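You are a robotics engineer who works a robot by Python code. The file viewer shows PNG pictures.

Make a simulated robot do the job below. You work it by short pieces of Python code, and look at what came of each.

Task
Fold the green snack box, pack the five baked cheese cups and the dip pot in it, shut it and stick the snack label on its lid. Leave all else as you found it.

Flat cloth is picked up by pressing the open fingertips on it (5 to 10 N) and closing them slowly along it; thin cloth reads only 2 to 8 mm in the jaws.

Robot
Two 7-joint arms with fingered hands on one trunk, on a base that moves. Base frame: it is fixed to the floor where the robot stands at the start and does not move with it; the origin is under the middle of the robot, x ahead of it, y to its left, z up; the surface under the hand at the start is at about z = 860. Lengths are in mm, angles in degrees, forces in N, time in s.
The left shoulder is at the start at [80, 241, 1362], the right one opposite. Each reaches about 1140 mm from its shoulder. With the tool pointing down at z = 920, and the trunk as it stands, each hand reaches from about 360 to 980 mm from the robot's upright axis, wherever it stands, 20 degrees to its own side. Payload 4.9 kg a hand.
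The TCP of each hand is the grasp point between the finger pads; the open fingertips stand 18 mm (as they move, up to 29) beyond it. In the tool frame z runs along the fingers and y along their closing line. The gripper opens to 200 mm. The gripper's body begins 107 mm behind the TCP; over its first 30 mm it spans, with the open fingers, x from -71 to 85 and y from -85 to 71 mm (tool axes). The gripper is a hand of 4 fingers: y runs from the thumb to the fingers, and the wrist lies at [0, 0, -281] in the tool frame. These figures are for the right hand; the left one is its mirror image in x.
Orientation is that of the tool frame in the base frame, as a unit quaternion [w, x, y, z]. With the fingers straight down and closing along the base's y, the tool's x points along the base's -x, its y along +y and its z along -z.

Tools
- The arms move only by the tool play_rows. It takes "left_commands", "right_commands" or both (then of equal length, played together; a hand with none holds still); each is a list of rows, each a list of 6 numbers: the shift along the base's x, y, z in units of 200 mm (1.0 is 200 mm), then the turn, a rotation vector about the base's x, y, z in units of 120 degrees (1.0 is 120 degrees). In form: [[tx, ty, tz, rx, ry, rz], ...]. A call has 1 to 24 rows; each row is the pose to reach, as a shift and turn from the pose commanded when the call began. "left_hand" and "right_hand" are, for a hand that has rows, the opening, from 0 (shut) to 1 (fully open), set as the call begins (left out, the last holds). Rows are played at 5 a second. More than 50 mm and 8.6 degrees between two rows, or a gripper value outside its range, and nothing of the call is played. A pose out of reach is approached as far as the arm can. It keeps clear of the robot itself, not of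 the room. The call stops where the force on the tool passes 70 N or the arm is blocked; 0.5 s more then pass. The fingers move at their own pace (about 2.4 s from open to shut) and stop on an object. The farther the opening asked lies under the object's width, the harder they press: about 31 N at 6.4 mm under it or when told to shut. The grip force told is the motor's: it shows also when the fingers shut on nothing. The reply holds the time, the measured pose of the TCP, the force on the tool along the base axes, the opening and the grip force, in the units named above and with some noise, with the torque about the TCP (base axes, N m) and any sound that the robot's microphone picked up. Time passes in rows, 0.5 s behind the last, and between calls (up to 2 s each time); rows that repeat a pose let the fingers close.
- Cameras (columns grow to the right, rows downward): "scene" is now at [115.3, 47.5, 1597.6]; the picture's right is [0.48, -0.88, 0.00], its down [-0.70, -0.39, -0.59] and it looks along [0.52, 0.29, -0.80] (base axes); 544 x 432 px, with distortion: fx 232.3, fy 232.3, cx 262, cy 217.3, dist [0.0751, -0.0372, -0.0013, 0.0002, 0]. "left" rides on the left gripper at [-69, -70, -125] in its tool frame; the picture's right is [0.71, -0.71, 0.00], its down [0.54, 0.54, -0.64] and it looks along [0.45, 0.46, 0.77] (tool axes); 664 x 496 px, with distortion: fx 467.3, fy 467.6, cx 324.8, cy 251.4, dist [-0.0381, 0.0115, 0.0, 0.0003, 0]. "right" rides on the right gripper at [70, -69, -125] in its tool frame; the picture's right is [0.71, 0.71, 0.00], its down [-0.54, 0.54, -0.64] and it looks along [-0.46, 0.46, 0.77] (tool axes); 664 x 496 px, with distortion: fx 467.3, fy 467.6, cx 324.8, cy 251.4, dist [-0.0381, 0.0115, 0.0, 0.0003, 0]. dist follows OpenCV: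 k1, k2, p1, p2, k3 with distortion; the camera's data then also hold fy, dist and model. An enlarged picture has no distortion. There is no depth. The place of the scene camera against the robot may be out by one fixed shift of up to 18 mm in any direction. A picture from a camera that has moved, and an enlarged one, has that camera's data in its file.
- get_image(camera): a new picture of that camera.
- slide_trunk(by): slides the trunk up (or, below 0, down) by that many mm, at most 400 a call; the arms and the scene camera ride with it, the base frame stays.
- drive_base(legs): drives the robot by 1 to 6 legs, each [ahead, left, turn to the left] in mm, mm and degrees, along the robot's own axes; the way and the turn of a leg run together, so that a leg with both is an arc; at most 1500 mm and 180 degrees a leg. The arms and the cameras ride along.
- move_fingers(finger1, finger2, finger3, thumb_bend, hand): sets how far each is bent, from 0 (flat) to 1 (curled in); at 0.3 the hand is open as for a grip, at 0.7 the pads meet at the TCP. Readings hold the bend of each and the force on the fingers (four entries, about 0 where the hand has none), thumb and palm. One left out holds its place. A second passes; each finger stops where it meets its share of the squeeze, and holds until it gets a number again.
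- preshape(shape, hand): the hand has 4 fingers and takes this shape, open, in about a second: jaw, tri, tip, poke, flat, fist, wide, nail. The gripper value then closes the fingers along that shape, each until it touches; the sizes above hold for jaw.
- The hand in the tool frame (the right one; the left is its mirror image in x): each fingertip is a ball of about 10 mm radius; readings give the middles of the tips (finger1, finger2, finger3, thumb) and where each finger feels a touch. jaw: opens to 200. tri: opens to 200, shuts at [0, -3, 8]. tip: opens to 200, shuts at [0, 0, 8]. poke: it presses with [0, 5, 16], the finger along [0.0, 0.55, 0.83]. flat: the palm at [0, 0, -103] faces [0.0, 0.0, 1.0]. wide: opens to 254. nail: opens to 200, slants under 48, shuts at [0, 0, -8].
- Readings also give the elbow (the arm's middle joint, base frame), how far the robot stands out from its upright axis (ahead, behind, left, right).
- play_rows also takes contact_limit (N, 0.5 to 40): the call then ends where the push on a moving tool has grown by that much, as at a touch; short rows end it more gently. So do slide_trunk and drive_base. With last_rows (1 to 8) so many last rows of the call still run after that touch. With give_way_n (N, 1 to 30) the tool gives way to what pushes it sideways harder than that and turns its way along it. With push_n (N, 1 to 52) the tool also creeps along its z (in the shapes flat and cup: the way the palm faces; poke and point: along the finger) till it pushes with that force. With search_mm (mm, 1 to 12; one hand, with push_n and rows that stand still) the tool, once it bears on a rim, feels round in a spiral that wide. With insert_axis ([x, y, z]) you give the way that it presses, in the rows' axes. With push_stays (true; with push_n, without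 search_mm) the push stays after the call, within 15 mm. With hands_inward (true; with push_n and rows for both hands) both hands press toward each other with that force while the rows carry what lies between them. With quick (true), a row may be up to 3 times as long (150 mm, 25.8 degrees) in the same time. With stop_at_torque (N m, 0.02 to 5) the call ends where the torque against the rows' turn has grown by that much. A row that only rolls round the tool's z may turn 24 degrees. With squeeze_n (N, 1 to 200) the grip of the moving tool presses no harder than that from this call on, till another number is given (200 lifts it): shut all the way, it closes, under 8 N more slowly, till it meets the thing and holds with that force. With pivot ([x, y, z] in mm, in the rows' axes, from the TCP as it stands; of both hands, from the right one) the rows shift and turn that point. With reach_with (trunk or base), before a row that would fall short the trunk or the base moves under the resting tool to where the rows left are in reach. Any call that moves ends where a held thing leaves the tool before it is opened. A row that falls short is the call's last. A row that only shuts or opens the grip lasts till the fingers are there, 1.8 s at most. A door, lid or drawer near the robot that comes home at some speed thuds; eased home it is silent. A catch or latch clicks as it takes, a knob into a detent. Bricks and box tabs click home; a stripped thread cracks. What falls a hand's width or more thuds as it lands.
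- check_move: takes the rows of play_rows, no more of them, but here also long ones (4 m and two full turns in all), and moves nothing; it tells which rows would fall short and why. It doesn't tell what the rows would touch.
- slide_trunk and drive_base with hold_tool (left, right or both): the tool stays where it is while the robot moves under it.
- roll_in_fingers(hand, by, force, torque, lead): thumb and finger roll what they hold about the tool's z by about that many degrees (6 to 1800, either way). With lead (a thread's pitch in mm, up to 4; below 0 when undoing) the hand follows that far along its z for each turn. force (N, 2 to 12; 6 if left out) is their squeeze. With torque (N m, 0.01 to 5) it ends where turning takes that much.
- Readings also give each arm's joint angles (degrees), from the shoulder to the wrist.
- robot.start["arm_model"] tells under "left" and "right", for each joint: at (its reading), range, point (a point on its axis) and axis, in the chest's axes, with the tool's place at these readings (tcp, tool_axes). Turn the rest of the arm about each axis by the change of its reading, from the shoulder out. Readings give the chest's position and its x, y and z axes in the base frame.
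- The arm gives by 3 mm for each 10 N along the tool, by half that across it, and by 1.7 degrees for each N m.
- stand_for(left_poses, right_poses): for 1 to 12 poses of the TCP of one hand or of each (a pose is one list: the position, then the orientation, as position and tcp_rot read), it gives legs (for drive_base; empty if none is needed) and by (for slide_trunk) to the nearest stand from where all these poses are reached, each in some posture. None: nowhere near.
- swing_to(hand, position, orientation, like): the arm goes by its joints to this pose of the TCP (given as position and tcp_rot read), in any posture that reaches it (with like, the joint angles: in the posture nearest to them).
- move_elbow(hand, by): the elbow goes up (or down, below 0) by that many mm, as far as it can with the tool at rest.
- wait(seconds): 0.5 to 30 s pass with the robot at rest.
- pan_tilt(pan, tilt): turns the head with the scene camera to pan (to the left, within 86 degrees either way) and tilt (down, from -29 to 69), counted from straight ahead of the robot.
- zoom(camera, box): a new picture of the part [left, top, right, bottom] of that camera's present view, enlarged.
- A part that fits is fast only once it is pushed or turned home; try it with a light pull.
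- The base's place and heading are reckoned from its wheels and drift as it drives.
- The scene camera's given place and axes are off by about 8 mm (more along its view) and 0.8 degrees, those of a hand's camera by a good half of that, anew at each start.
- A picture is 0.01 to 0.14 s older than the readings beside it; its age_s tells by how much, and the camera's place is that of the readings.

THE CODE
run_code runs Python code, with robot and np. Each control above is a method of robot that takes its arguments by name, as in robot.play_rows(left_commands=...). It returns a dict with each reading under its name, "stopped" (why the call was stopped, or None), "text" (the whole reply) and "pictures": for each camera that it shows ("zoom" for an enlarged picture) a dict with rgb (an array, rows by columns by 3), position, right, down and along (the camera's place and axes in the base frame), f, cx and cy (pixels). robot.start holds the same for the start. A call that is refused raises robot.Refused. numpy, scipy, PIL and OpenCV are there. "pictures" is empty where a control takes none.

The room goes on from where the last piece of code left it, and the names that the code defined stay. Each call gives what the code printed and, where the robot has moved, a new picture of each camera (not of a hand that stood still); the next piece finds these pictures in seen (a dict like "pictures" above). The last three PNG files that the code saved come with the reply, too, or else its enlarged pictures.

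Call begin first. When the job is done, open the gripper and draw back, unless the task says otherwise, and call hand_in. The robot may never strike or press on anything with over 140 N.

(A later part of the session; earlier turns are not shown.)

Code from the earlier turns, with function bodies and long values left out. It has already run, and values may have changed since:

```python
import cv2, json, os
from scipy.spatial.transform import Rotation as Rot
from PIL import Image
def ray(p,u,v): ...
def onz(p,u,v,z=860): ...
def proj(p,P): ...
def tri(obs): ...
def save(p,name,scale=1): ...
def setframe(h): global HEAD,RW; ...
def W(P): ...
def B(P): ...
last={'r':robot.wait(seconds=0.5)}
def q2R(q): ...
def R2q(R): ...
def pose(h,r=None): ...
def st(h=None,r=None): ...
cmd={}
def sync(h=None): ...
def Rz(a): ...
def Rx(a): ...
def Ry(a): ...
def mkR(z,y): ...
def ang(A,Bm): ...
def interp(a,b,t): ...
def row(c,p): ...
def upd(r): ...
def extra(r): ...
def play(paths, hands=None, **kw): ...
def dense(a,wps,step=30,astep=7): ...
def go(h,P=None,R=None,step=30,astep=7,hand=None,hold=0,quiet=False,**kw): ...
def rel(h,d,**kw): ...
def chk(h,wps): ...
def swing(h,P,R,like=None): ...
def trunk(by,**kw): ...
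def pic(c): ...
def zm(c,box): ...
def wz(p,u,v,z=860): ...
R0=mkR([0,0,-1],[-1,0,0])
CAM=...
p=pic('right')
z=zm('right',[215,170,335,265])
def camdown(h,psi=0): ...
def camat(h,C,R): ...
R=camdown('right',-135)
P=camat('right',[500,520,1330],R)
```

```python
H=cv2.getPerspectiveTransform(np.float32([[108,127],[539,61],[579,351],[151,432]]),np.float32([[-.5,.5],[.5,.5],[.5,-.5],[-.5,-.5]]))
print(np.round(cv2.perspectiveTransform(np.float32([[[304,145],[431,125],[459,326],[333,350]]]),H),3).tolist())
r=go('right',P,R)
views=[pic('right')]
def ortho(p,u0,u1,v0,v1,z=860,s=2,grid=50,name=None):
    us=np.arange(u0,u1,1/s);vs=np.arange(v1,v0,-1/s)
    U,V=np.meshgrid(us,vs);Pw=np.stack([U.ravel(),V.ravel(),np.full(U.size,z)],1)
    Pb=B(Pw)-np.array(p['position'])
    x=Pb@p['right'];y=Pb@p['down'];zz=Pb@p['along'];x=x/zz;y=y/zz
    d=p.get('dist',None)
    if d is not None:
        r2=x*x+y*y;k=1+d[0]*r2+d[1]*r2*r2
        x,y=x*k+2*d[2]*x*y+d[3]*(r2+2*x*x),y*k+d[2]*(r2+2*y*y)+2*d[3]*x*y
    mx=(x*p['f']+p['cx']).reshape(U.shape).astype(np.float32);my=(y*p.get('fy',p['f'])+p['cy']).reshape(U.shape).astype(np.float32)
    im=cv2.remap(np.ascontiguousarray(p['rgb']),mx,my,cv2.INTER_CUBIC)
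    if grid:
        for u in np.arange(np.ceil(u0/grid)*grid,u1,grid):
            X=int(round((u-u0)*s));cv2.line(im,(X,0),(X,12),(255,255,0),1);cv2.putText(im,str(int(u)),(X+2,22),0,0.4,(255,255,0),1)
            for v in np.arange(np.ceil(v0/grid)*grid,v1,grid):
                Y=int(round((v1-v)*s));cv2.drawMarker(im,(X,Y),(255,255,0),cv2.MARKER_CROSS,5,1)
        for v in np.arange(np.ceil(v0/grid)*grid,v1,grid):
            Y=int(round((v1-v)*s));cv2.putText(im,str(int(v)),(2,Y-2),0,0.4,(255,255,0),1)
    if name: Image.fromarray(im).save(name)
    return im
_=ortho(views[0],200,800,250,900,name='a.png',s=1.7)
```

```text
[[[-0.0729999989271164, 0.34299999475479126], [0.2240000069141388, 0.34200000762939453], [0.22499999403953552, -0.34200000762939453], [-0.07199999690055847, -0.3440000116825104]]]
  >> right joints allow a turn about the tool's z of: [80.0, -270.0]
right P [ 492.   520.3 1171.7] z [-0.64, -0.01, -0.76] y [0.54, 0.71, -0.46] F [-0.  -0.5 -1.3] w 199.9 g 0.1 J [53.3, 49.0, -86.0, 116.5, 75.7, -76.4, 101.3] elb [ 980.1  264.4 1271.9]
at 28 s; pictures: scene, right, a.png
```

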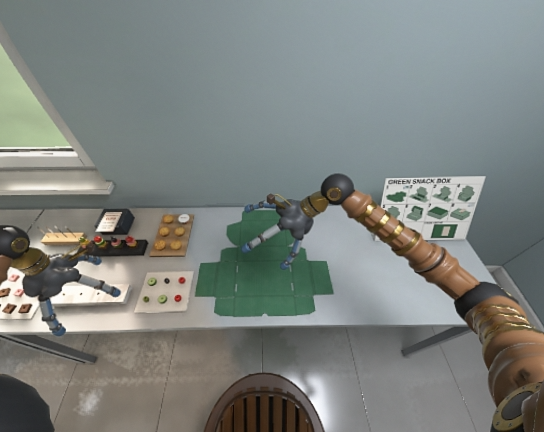

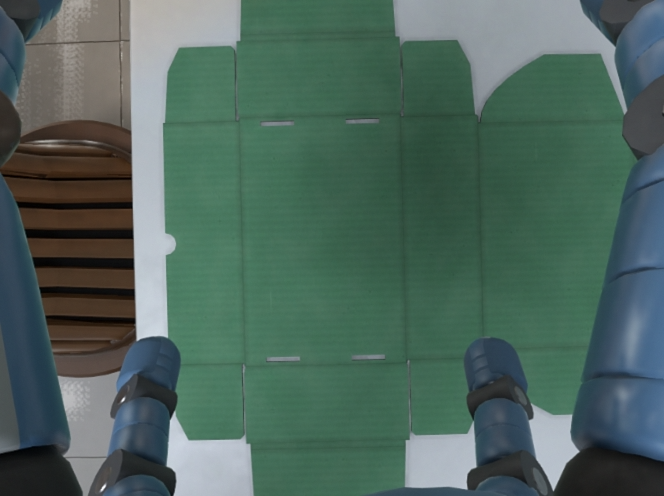

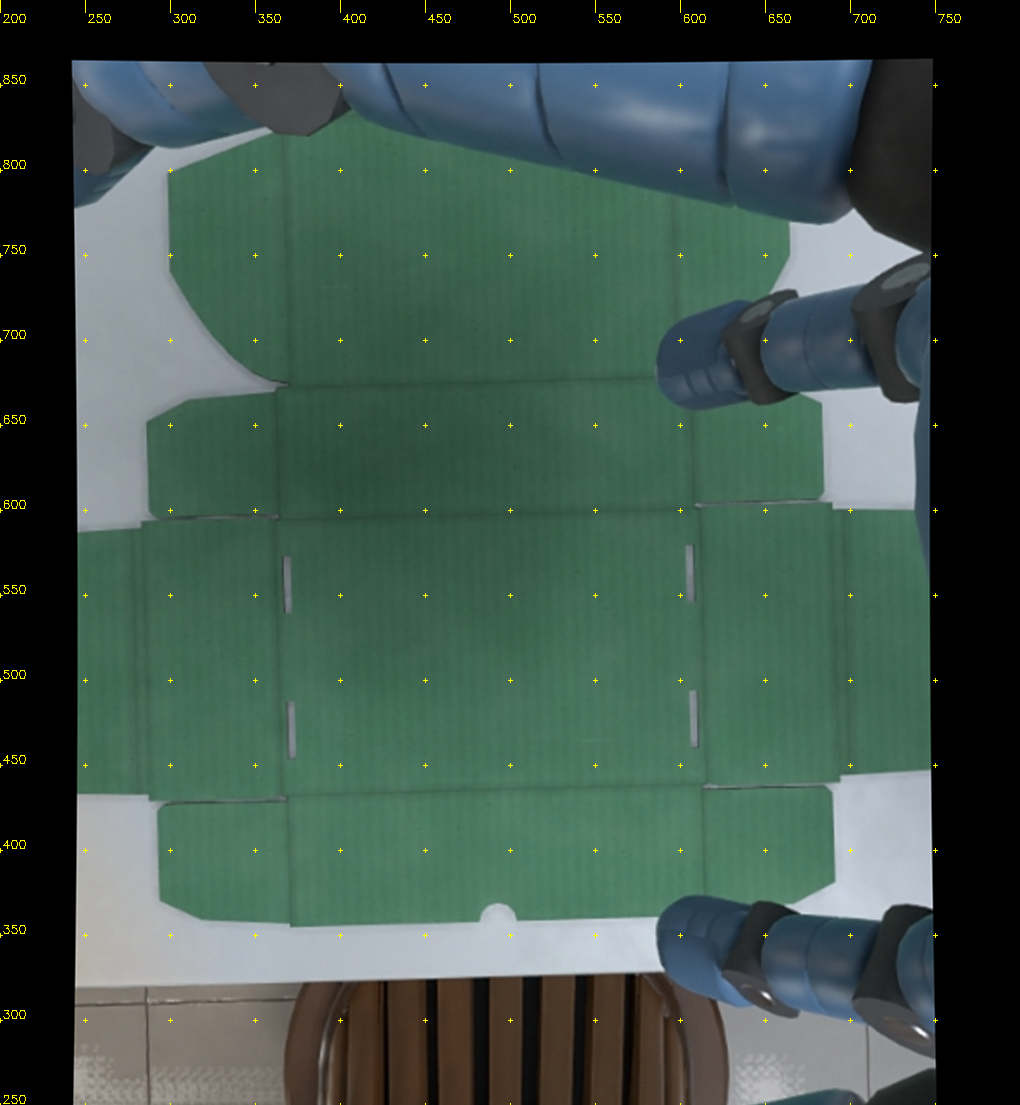

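```python
setframe(np.radians(43.9)); sync()
R=camdown('right',-135)
for C in ([700,540,1250],[560,760,1250],[340,540,1250]):
    r=go('right',camat('right',C,R),R,step=40,hold=2); views.append(pic('right'))
_=ortho(views[1],550,850,300,720,name='a.png',s=2.4)
_=ortho(views[2],280,720,580,960,name='b.png',s=2.4)
_=ortho(views[3],150,450,300,720,name='c.png',s=2.4)
```

```text
>> right joints allow a turn about the tool's z of: [100.0, -240.0]
right P [ 699.8  537.4 1093.1] z [-0.64, 0.0, -0.77] y [0.55, 0.7, -0.45] F [-0.3  0.4  0.3] w 199.9 g 0.1 J [70.1, 49.1, -89.1, 103.2, 84.8, -79.9, 72.9] elb [1042.2  155.9 1270.1]
  >> right joints allow a turn about the tool's z of: [110.0, -230.0]
right P [ 558.6  758.8 1092. ] z [-0.64, 0.0, -0.77] y [0.55, 0.71, -0.45] F [ 0.1 -0.1 -0.4] w 199.9 g 0.1 J [27.8, 59.5, -72.4, 60.3, 92.1, -71.8, 65.0] elb [ 892.8  370.3 1344.2]
  >> right joints allow a turn about the tool's z of: [70.0, -280.0]
right P [ 338.9  540.  1090.8] z [-0.64, 0.0, -0.77] y [0.55, 0.71, -0.45] F [-0.6  0.3  0.1] w 199.9 g 0.1 J [29.4, 49.5, -86.3, 99.0, 68.3, -63.0, 105.5] elb [ 873.1  324.1 1274.6]
at 35 s; pictures: scene, right, a.png, b.png, c.png
```

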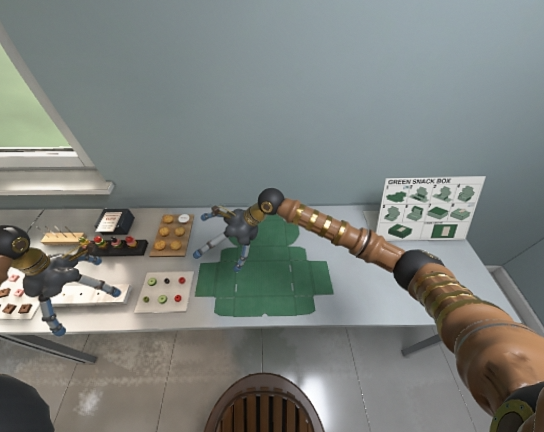

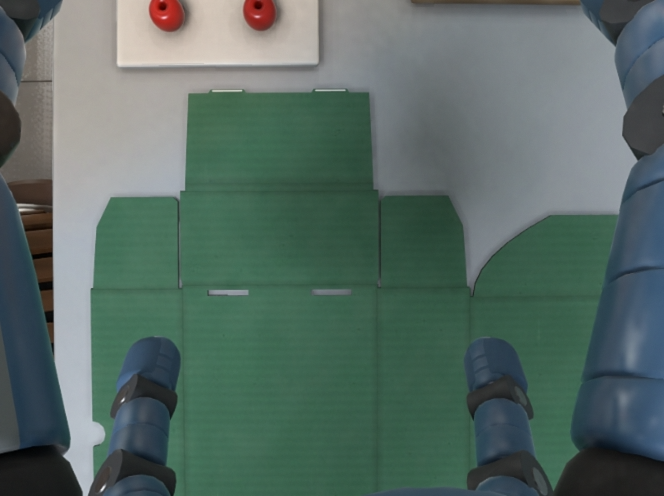

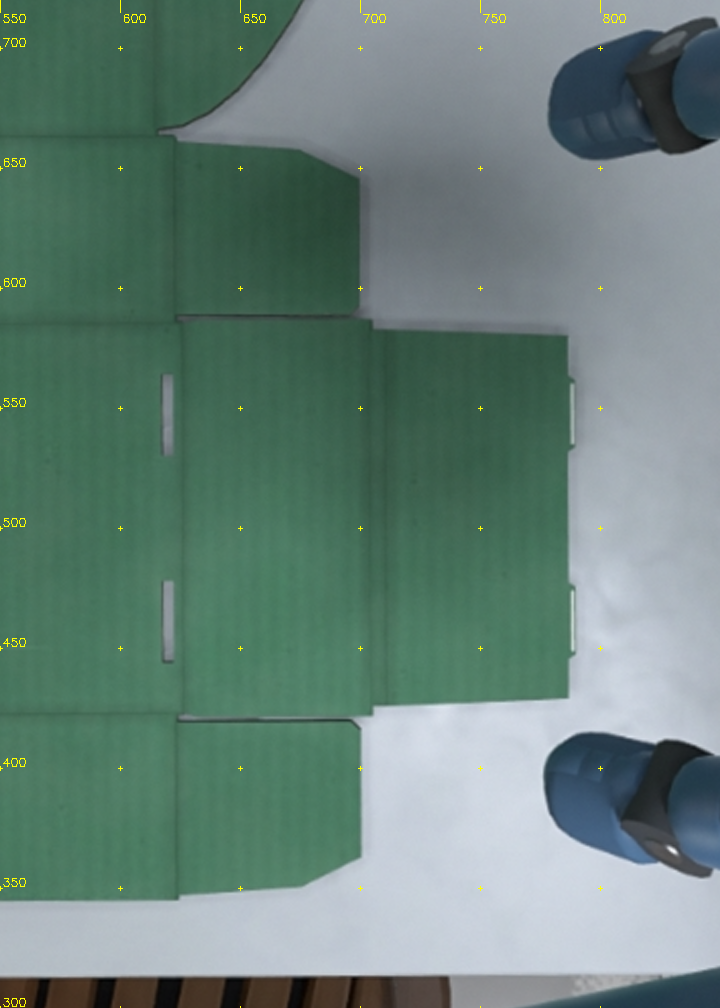

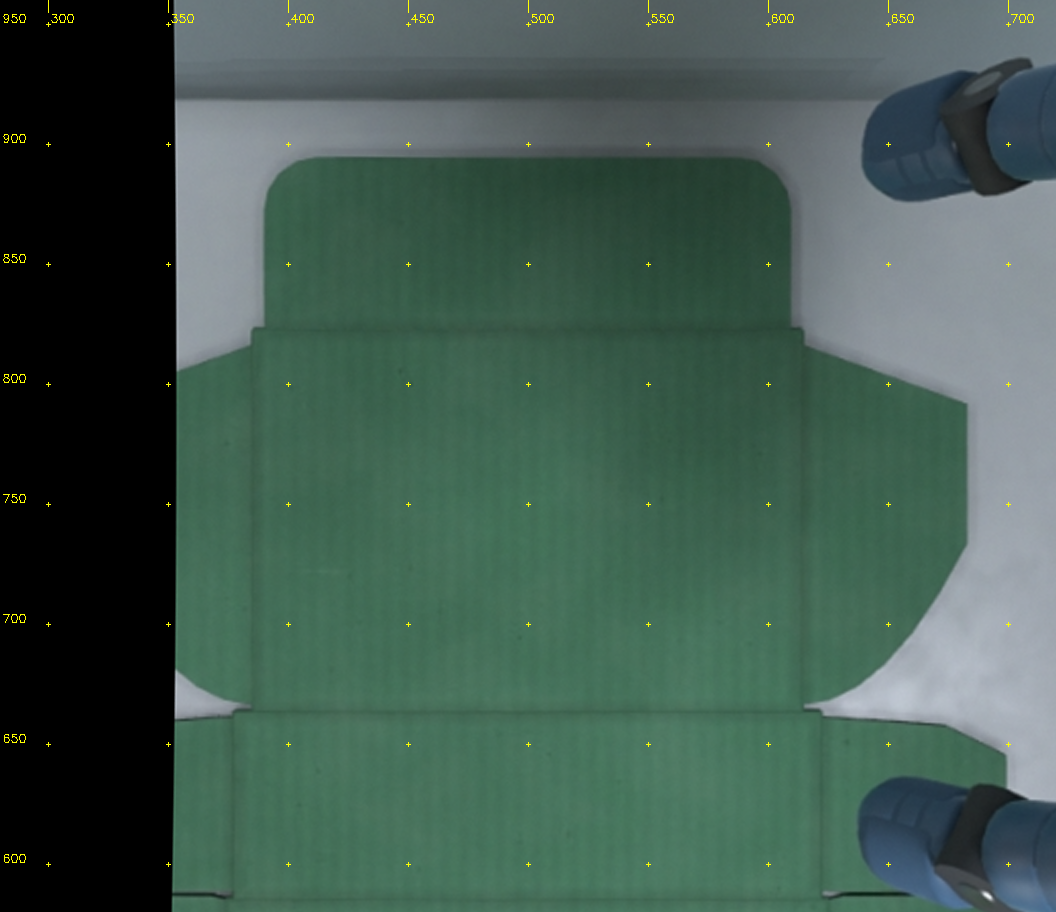

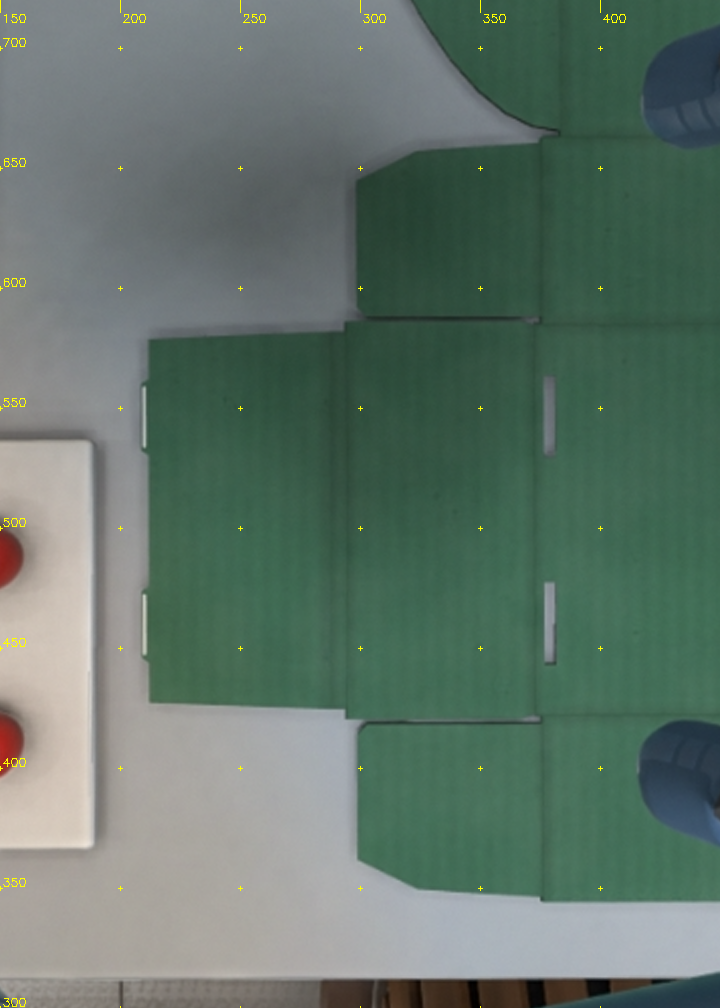

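```python
R=mkR([-1,0,-0.25],[0,0.8,0.6])
P=np.array([430,430,1350.])
print(chk('right',[(P,R)]))
r=go('right',P,R)
def shape(h,s):
    r=upd(robot.preshape(shape=s,hand=h)); extra(r); return r
def fing(h,**k):
    r=upd(robot.move_fingers(hand=h,**k)); extra(r); return r
def grip(h,o,n=3,**kw):
    return play({h:[cmd[h]]*n},{h:o},**kw)
def tips(h,r=None):
    r=r or last['r']; P,R=pose(h,r); return P+np.array(r[h+'_fingertips'])@R.T
def zat(c,Pw,half,aspect=1.26):
    p=pic(c); uv=proj(p,B(Pw))[0]
    h,w=p['rgb'].shape[:2]
    x0=np.clip(uv[0]-half*aspect,0,w-2*half*aspect);y0=np.clip(uv[1]-half,0,h-2*half)
    return zm(c,[x0,y0,x0+2*half*aspect,y0+2*half])
ims=[]
for s in ['jaw','tip','nail','poke','flat','fist']:
    r=shape('right',s); r=upd(robot.wait(seconds=1))
    print(s,r['right_fingertips'],r['right_bend'],r['right_grip_width'])
    ims.append(zat('scene',P+[60,0,10],70)['rgb'])
Image.fromarray(np.vstack([np.hstack(ims[:3]),np.hstack(ims[3:])])).save('a.png')
```

```text
every row is in reach
right fingertips at the last pose, as now bent (base frame): [[543.0, -39.0, 1434.0], [657.0, 62.0, 1411.0], [665.0, 19.0, 1263.0], [550.0, -83.0, 1286.0]]
  >> right joints allow a turn about the tool's z of: [210.0, -180.0]
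right P [ 434.6  430.4 1351. ] z [-0.97, 0.0, -0.24] y [-0.14, 0.81, 0.57] F [0.3 0.2 0.5] w 199.9 g 0.0 J [62.1, 49.5, -90.7, 129.8, 98.0, -48.3, 15.1] elb [1020.9  194.  1267.9]
jaw [[109.8, -0.9, 7.6], [0.2, 108.9, 8.7], [-108.6, 0.7, 7.8], [0.6, -110.3, 7.2]] [0.3, 0.3, 0.3, 0.3] 199.9
tip [[146.7, -0.6, -13.3], [0.2, 108.9, 8.7], [-146.7, 0.4, -12.6], [0.6, -110.3, 7.2]] [0.0, 0.3, 0.0, 0.3] 199.5
nail [[146.7, -0.6, -13.3], [0.2, 108.9, 8.7], [-146.7, 0.4, -12.6], [0.6, -110.3, 7.2]] [0.0, 0.3, 0.0, 0.3] 199.5
poke [[33.8, 0.1, -38.8], [0.4, 34.0, -39.0], [-35.0, -0.3, -38.1], [0.2, -0.2, 8.4]] [0.75, 0.75, 0.75, 0.83] 0.0
flat [[31.5, 5.1, 19.2], [-0.7, 34.5, 18.8], [-31.8, 3.0, 18.9], [0.2, 26.8, -8.6]] [0.57, 0.56, 0.57, 0.77] 0.0
fist [[-14.2, 3.0, -94.1], [12.0, -23.8, -42.6], [17.6, -2.3, -60.0], [0.0, 3.0, -88.4]] [1.0, 0.94, 1.0, 1.0] 0.0
at 50 s; pictures: scene, right, a.png
```

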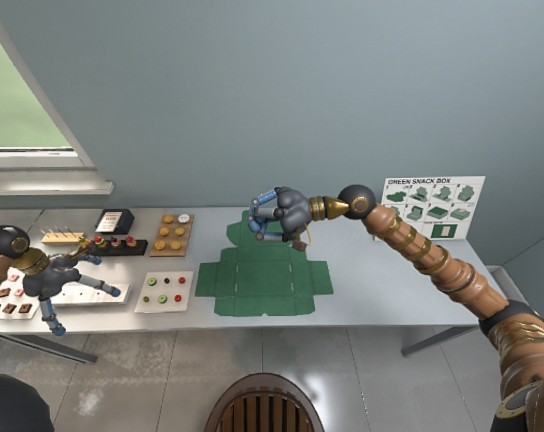

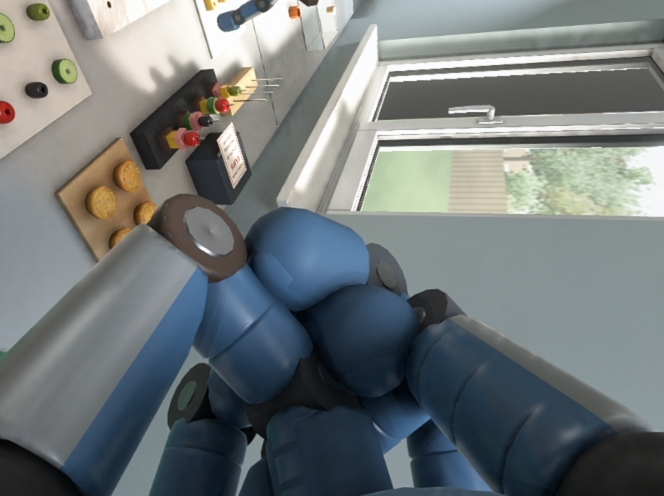

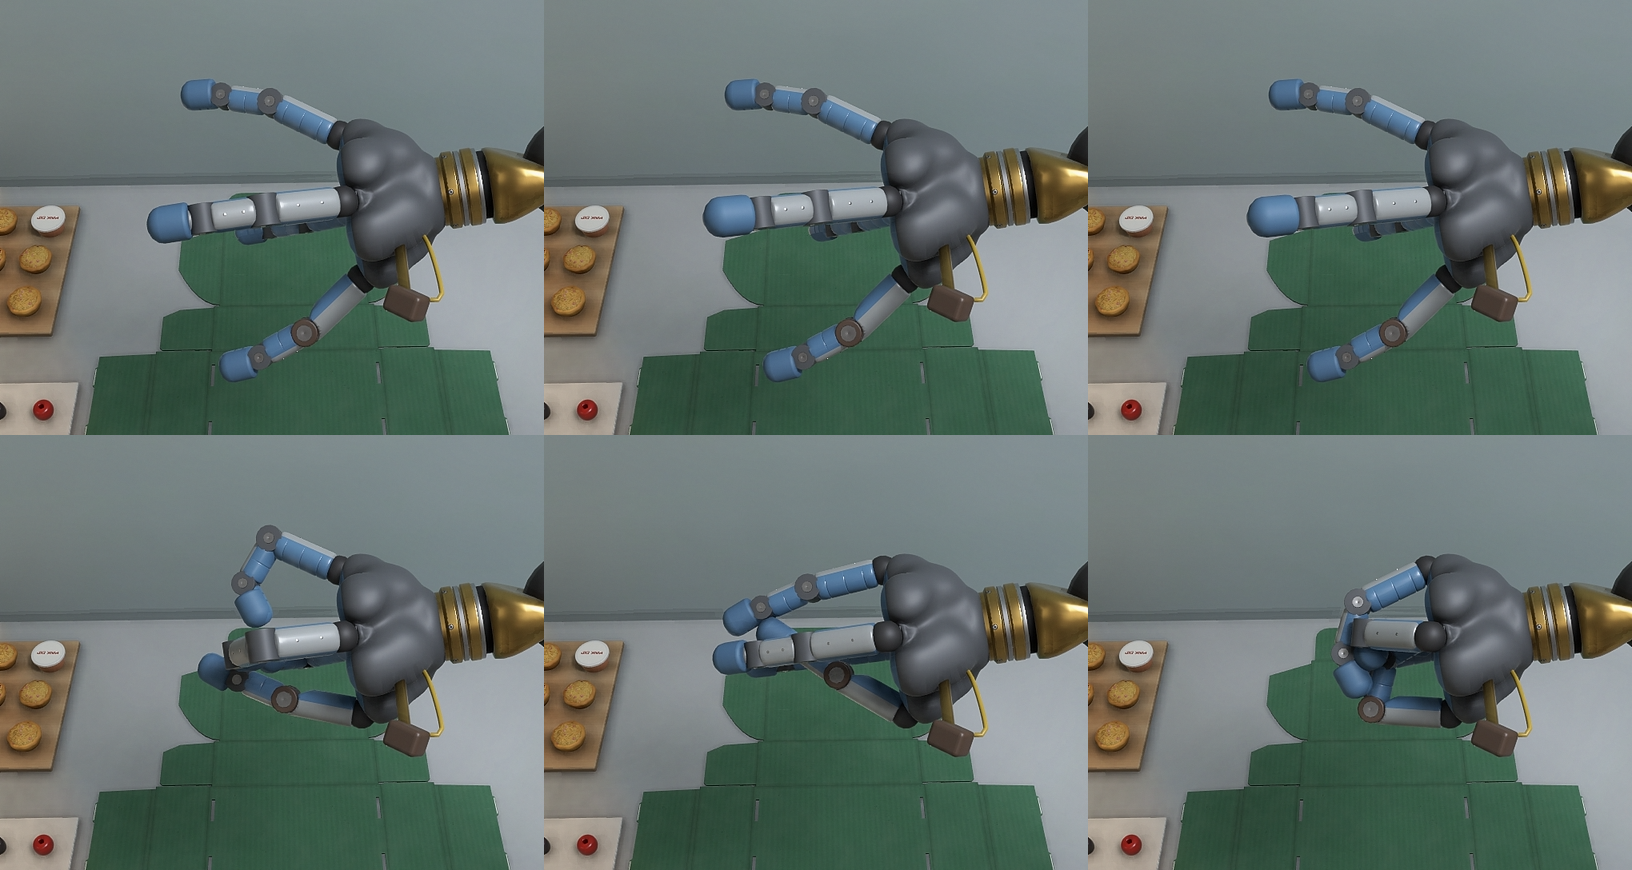

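```python
r=shape('right','jaw'); r=upd(robot.wait(seconds=1.5)); print(r['right_fingertips'])
ims=[]
for b in [0,0.1,0.2,0.3,0.4,0.5,0.6,0.7,0.8,0.9,1.0]:
    r=fing('right',finger1=0,finger2=0,finger3=0,thumb_bend=b); r=upd(robot.wait(seconds=0.5))
    print(b,r['right_fingertips'][3],r['right_fingertips'][1],r['right_bend'])
    if b in (0,0.5,0.8): ims.append(zat('scene',P+[60,0,10],70)['rgb'])
r=shape('right','nail'); r=upd(robot.wait(seconds=1.5))
for o in [0.6,0.4,0.3,0.24,0.2,0.15,0.1,0.05,0]:
    r=grip('right',o,5)
    print(o,r['right_fingertips'][3],r['right_fingertips'][1],r['right_grip_width'])
    if o in (0.3,0.15,0): ims.append(zat('scene',P+[20,0,10],40)['rgb'])
    if o==0.15: save(zm('right',[150,60,520,380]),'b.png',1.3)
Image.fromarray(np.vstack([np.hstack(ims[:3]),np.hstack(ims[3:])])).save('a.png')
```

```text
[[108.7, -0.3, 8.7], [-0.4, 109.0, 8.0], [-108.9, 0.3, 7.3], [0.0, -110.6, 7.6]]
0 [-0.7, -140.4, -11.8] [0.1, 140.2, -10.5] [0.02, 0.01, 0.04, 0.0]
0.1 [-0.1, -139.9, -10.2] [0.1, 140.2, -10.5] [0.02, 0.01, 0.04, 0.0]
0.2 [0.2, -126.8, -0.2] [0.1, 140.2, -10.5] [0.02, 0.01, 0.04, 0.0]
0.3 [0.0, -112.9, 7.7] [0.1, 140.2, -10.5] [0.02, 0.01, 0.04, 0.0]
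0.4 [0.2, -119.3, 4.9] [0.1, 140.2, -10.5] [0.02, 0.01, 0.04, 0.3]
0.5 [0.0, -99.5, 12.3] [0.1, 140.2, -10.5] [0.02, 0.01, 0.04, 0.3]
0.6 [0.0, -40.1, 12.2] [0.1, 140.2, -10.5] [0.02, 0.01, 0.04, 0.61]
0.7 [0.0, -10.2, 8.2] [0.1, 140.2, -10.5] [0.02, 0.01, 0.04, 0.7]
0.8 [-0.4, 9.7, -6.8] [0.1, 140.2, -10.5] [0.02, 0.01, 0.04, 0.8]
0.9 [0.0, 24.3, -22.4] [0.1, 140.2, -10.5] [0.02, 0.01, 0.04, 0.89]
1.0 [-0.5, 34.0, -48.2] [0.1, 140.2, -10.5] [0.02, 0.01, 0.04, 1.0]
  >> right joints allow a turn about the tool's z of: [210.0, -180.0]
0.6 [-0.1, -70.0, 9.1] [-0.3, 69.2, 8.2] 119.1
  >> right joints allow a turn about the tool's z of: [210.0, -180.0]
0.4 [-0.1, -49.4, 8.3] [0.0, 49.4, 8.2] 80.7
  >> right joints allow a turn about the tool's z of: [210.0, -180.0]
0.3 [-0.7, -38.9, 0.4] [0.6, 39.8, 0.5] 57.9
  >> right joints allow a turn about the tool's z of: [210.0, -180.0]
0.24 [-0.5, -34.2, -8.8] [-0.1, 34.6, -7.9] 48.5
  >> right joints allow a turn about the tool's z of: [210.0, -180.0]
0.2 [-0.2, -29.1, -7.8] [0.4, 29.1, -7.6] 39.1
  >> right joints allow a turn about the tool's z of: [210.0, -180.0]
0.15 [0.3, -25.0, -8.3] [0.2, 23.6, -8.7] 30.1
  >> right joints allow a turn about the tool's z of: [210.0, -180.0]
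0.1 [-0.8, -20.6, -7.6] [-0.6, 19.6, -8.6] 20.5
  >> right joints allow a turn about the tool's z of: [210.0, -180.0]
0.05 [-0.1, -14.0, -7.9] [0.2, 14.9, -8.3] 9.4
  >> right joints allow a turn about the tool's z of: [210.0, -180.0]
0 [-0.2, -5.9, -9.0] [0.4, 7.2, -9.1] 0.0
at 89 s; pictures: scene, b.png, a.png
```

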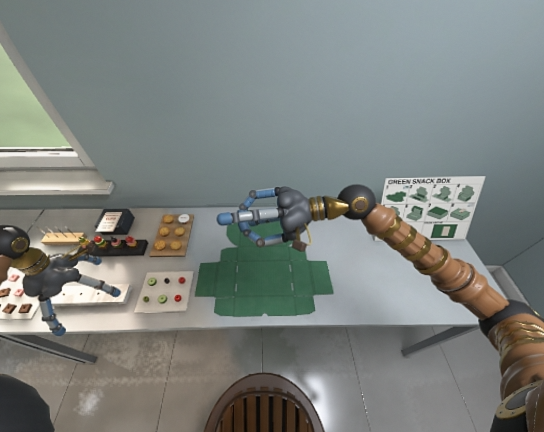

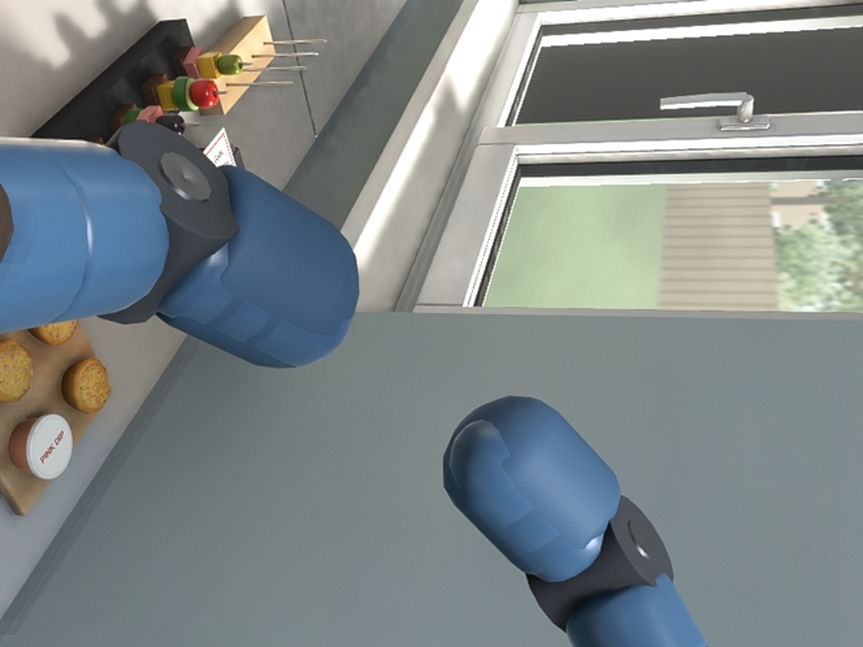

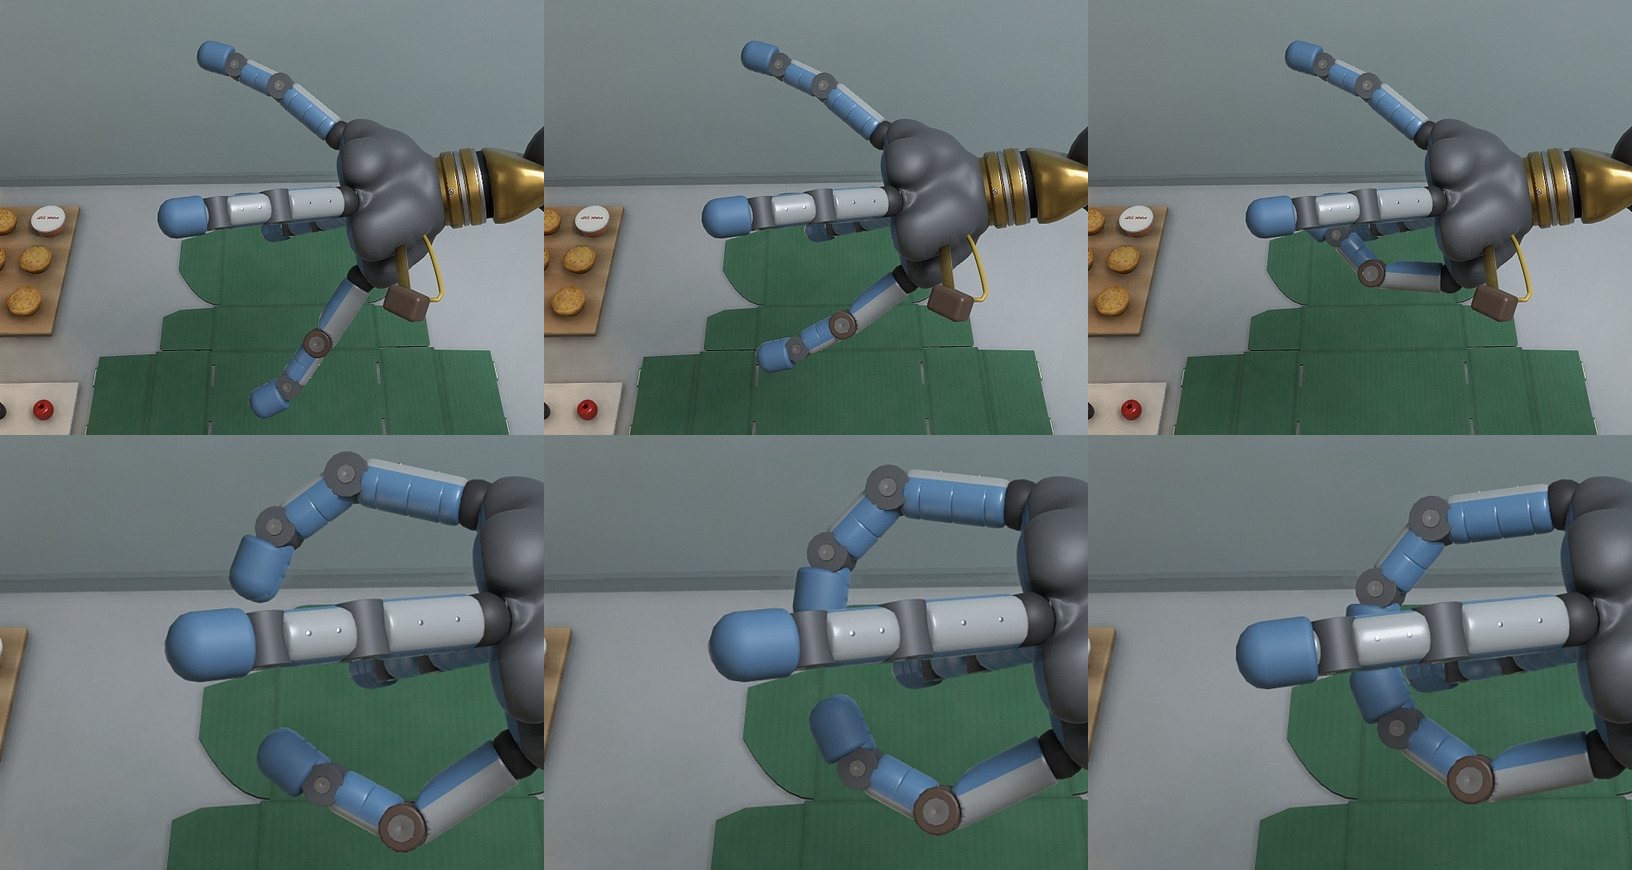

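```python
def extra(r):
    for l in r['text'].split('\n'):
        k=l.split(':')[0]
        if not (k.startswith('left_') or k.startswith('right_') or 'joints allow' in k or k in ('time','trunk travel left (down, up)','robot x, y, heading','stands out','chest position','chest axes','head pan, tilt')) and l.strip(): print('  >>',l)
r=shape('right','jaw')
def camlook(h,az,pitch):
    # camera on the underside; az math azimuth of view; pitch of tool z below the horizontal
    R=Rz(az-(135 if h=='right' else 225))@R0
    d=R@CAM[h][1]; ax=np.cross(d,[0,0,1]); ax/=np.linalg.norm(ax)
    return Rot.from_rotvec(ax*np.radians(90-pitch)).as_matrix()@R
R=camlook('right',150,40); print(R@CAM['right'][1],R[:,2])
P=camat('right',[950,400,960],R); print(P, P+np.array(r['right_fingertips'])@R.T)
print(chk('right',[(P+[0,0,200],R),(P,R)]))
```

```text
[-0.9  0.5 -0. ] [-0.7  0.4 -0.6]
[812.7 480.1 954.9] [[ 812.3  390.5  890. ]
 [ 729.7  445.2 1003.5]
 [ 802.6  575.9 1009.8]
 [ 879.9  523.   893.1]]
every row is in reach
right fingertips at the last pose, as now bent (base frame): [[846.0, -318.0, 891.0], [823.0, -221.0, 1010.0], [973.0, -184.0, 1010.0], [996.0, -280.0, 891.0]]
at 90 s; pictures: scene, right
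```

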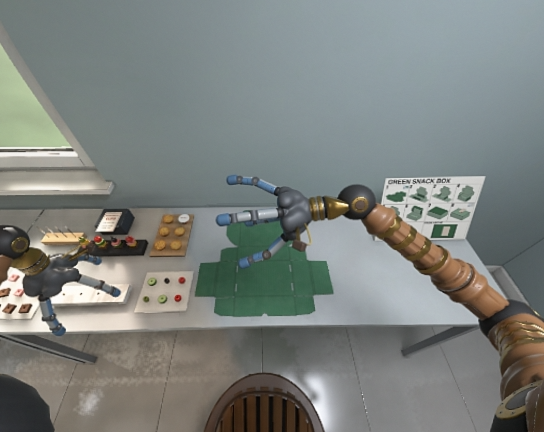

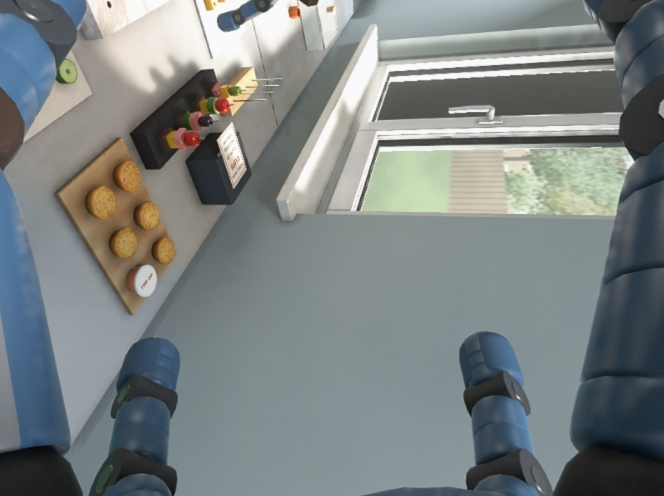

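```python
P=P+[20,-10,5]
r=go('right',P+[0,0,150],R,step=40)
r=go('right',P+[0,0,40],R)
r=go('right',P,R,contact_limit=4,hold=1)
vlow=pic('right')
z=zm('right',[150,0,560,260]); Image.fromarray(z['rgb'][::-1,::-1]).resize((1328,int(z['rgb'].shape[0]*2)),Image.LANCZOS).save('a.png')
```

```text
right P [ 836.7  466.8 1111.3] z [-0.67, 0.38, -0.64] y [-0.74, -0.38, 0.55] F [-0.1  0.3  0. ] w 200.0 g 0.1 J [105.3, 52.2, -104.2, 116.0, 90.0, -63.2, -100.6] elb [1079.9  -54.9 1279.4]
right P [ 835.7  469.4 1004.2] z [-0.67, 0.38, -0.64] y [-0.74, -0.38, 0.55] F [-0.7  0.3  0.4] w 200.0 g 0.1 J [101.6, 54.9, -115.5, 104.7, 95.6, -49.6, -112.7] elb [1088.7  -37.8 1290.7]
right P [837.3 468.4 962. ] z [-0.67, 0.38, -0.64] y [-0.74, -0.38, 0.55] F [-0.8 -0.2  0.5] w 200.0 g 0.0 J [101.2, 52.3, -116.9, 99.8, 95.8, -48.9, -117.3] elb [1077.2  -31.7 1275.3]
at 97 s; pictures: scene, right, a.png
```

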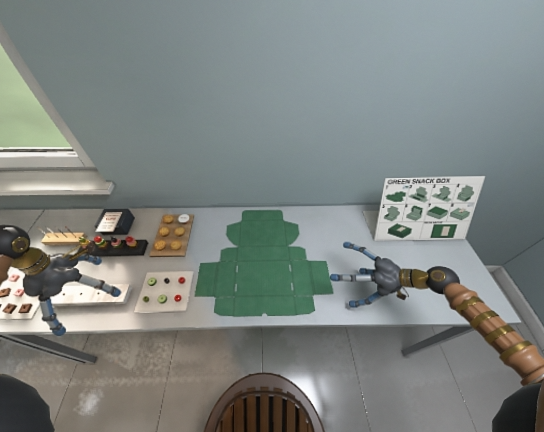

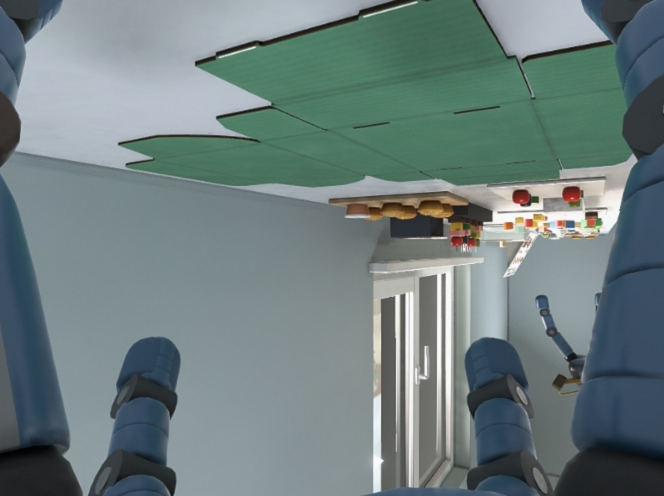

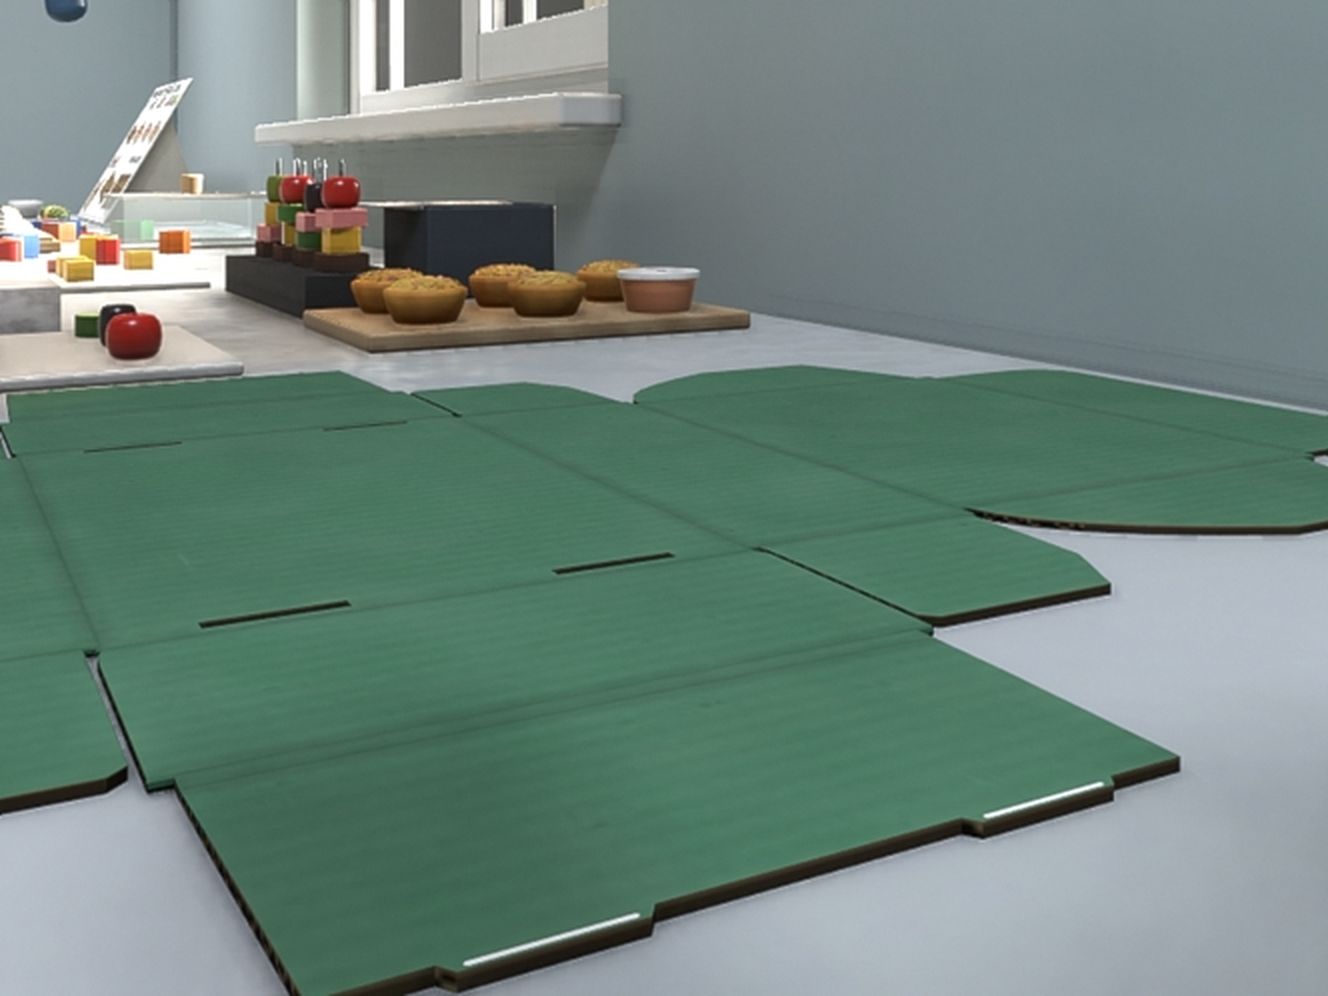

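```python
r=go('right',P+[0,0,150],R,step=40,quiet=True)
C=W(seen['scene']['position']); print(C)
P=np.array([430,430,1350.])
d=C-(P+[60,0,0]); d/=np.linalg.norm(d)
zz=np.array([-1,0,0.]); zz-=d*(zz@d); zz/=np.linalg.norm(zz)
R=np.stack([d,np.cross(zz,d),zz],1); print(R,np.linalg.det(R))
r=go('right',P,R,step=40,hold=2)
def planeview(p,O,A,Bv,a0,a1,b0,b1,s=2,grid=25):
    us=np.arange(a0,a1,1/s);vs=np.arange(b1,b0,-1/s)
    U,V=np.meshgrid(us,vs);Pw=np.array(O)+U.reshape(-1,1)*np.array(A)+V.reshape(-1,1)*np.array(Bv)
    Pb=B(Pw)-np.array(p['position'])
    x=Pb@p['right'];y=Pb@p['down'];zz=Pb@p['along'];x=x/zz;y=y/zz
    d=p.get('dist',None)
    if d is not None:
        r2=x*x+y*y;k=1+d[0]*r2+d[1]*r2*r2
        x,y=x*k+2*d[2]*x*y+d[3]*(r2+2*x*x),y*k+d[2]*(r2+2*y*y)+2*d[3]*x*y
    mx=(x*p['f']+p['cx']).reshape(U.shape).astype(np.float32);my=(y*p.get('fy',p['f'])+p['cy']).reshape(U.shape).astype(np.float32)
    im=cv2.remap(np.ascontiguousarray(p['rgb']),mx,my,cv2.INTER_CUBIC)
    for u in np.arange(np.ceil(a0/grid)*grid,a1,grid):
        X=int(round((u-a0)*s));cv2.putText(im,str(int(u)),(X-8,12),0,0.35,(255,255,0),1)
        for v in np.arange(np.ceil(b0/grid)*grid,b1,grid):
            cv2.drawMarker(im,(X,int(round((b1-v)*s))),(255,255,0),cv2.MARKER_CROSS,4,1)
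    for v in np.arange(np.ceil(b0/grid)*grid,b1,grid):
        cv2.putText(im,str(int(v)),(2,int(round((b1-v)*s))),0,0.35,(255,255,0),1)
    return im
ims=[]
def snap(n):
    r=upd(robot.wait(seconds=1.0)); p=zat('scene',P+[60,0,0],60); Pp,Rp=pose('right')
    print(n,r['right_fingertips'])
    ims.append(planeview(p,Pp,-Rp[:,2],Rp[:,1],-40,210,-125,125,s=2))
grip('right',0.5,8); snap('jaw.5')
grip('right',0.0,8); snap('jaw0')
shape('right','poke'); snap('poke')
shape('right','jaw'); robot.wait(seconds=1); shape('right','flat'); snap('flat')
shape('right','nail'); grip('right',0.2,12); snap('nail.2')
fing('right',finger2=1.0); snap('nail+f2')
Image.fromarray(np.vstack([np.hstack(ims[:3]),np.hstack(ims[3:])])).save('a.png')
```

```text
[ 495.3   63.3 1803.2]
[[ 0.  -0.  -1. ]
 [-0.6  0.8 -0. ]
 [ 0.8  0.6  0. ]] 1.0
right P [ 433.9  428.6 1351. ] z [-1.0, -0.0, 0.01] y [0.0, 0.78, 0.63] F [-0.2  0.6 -1.3] w 200.0 g 0.1 J [64.2, 59.0, -104.9, 125.5, 135.1, -28.7, -25.9] elb [1063.9  200.  1327.1]
jaw.5 [[60.0, -0.2, 8.3], [-0.4, 59.0, 8.2], [-59.2, 0.0, 8.1], [0.3, -60.3, 8.3]]
jaw0 [[12.1, -0.2, 9.3], [1.3, 7.8, 9.2], [-10.4, 1.1, 8.6], [-0.1, -5.9, 8.5]]
poke [[34.8, 0.1, -37.4], [0.2, 34.3, -38.5], [-33.9, -0.2, -37.2], [0.0, 0.1, 7.4]]
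flat [[32.6, 4.6, 18.8], [-0.8, 35.5, 20.1], [-30.9, 3.3, 18.6], [0.5, 28.2, -10.2]]
nail.2 [[146.5, -0.4, -13.1], [-0.1, 29.9, -8.2], [-146.1, 0.1, -13.1], [0.2, -28.9, -8.3]]
nail+f2 [[146.5, -0.4, -13.1], [0.2, -23.2, -54.0], [-146.1, 0.1, -13.1], [0.2, -28.9, -8.3]]
at 129 s; pictures: scene, right, a.png
```

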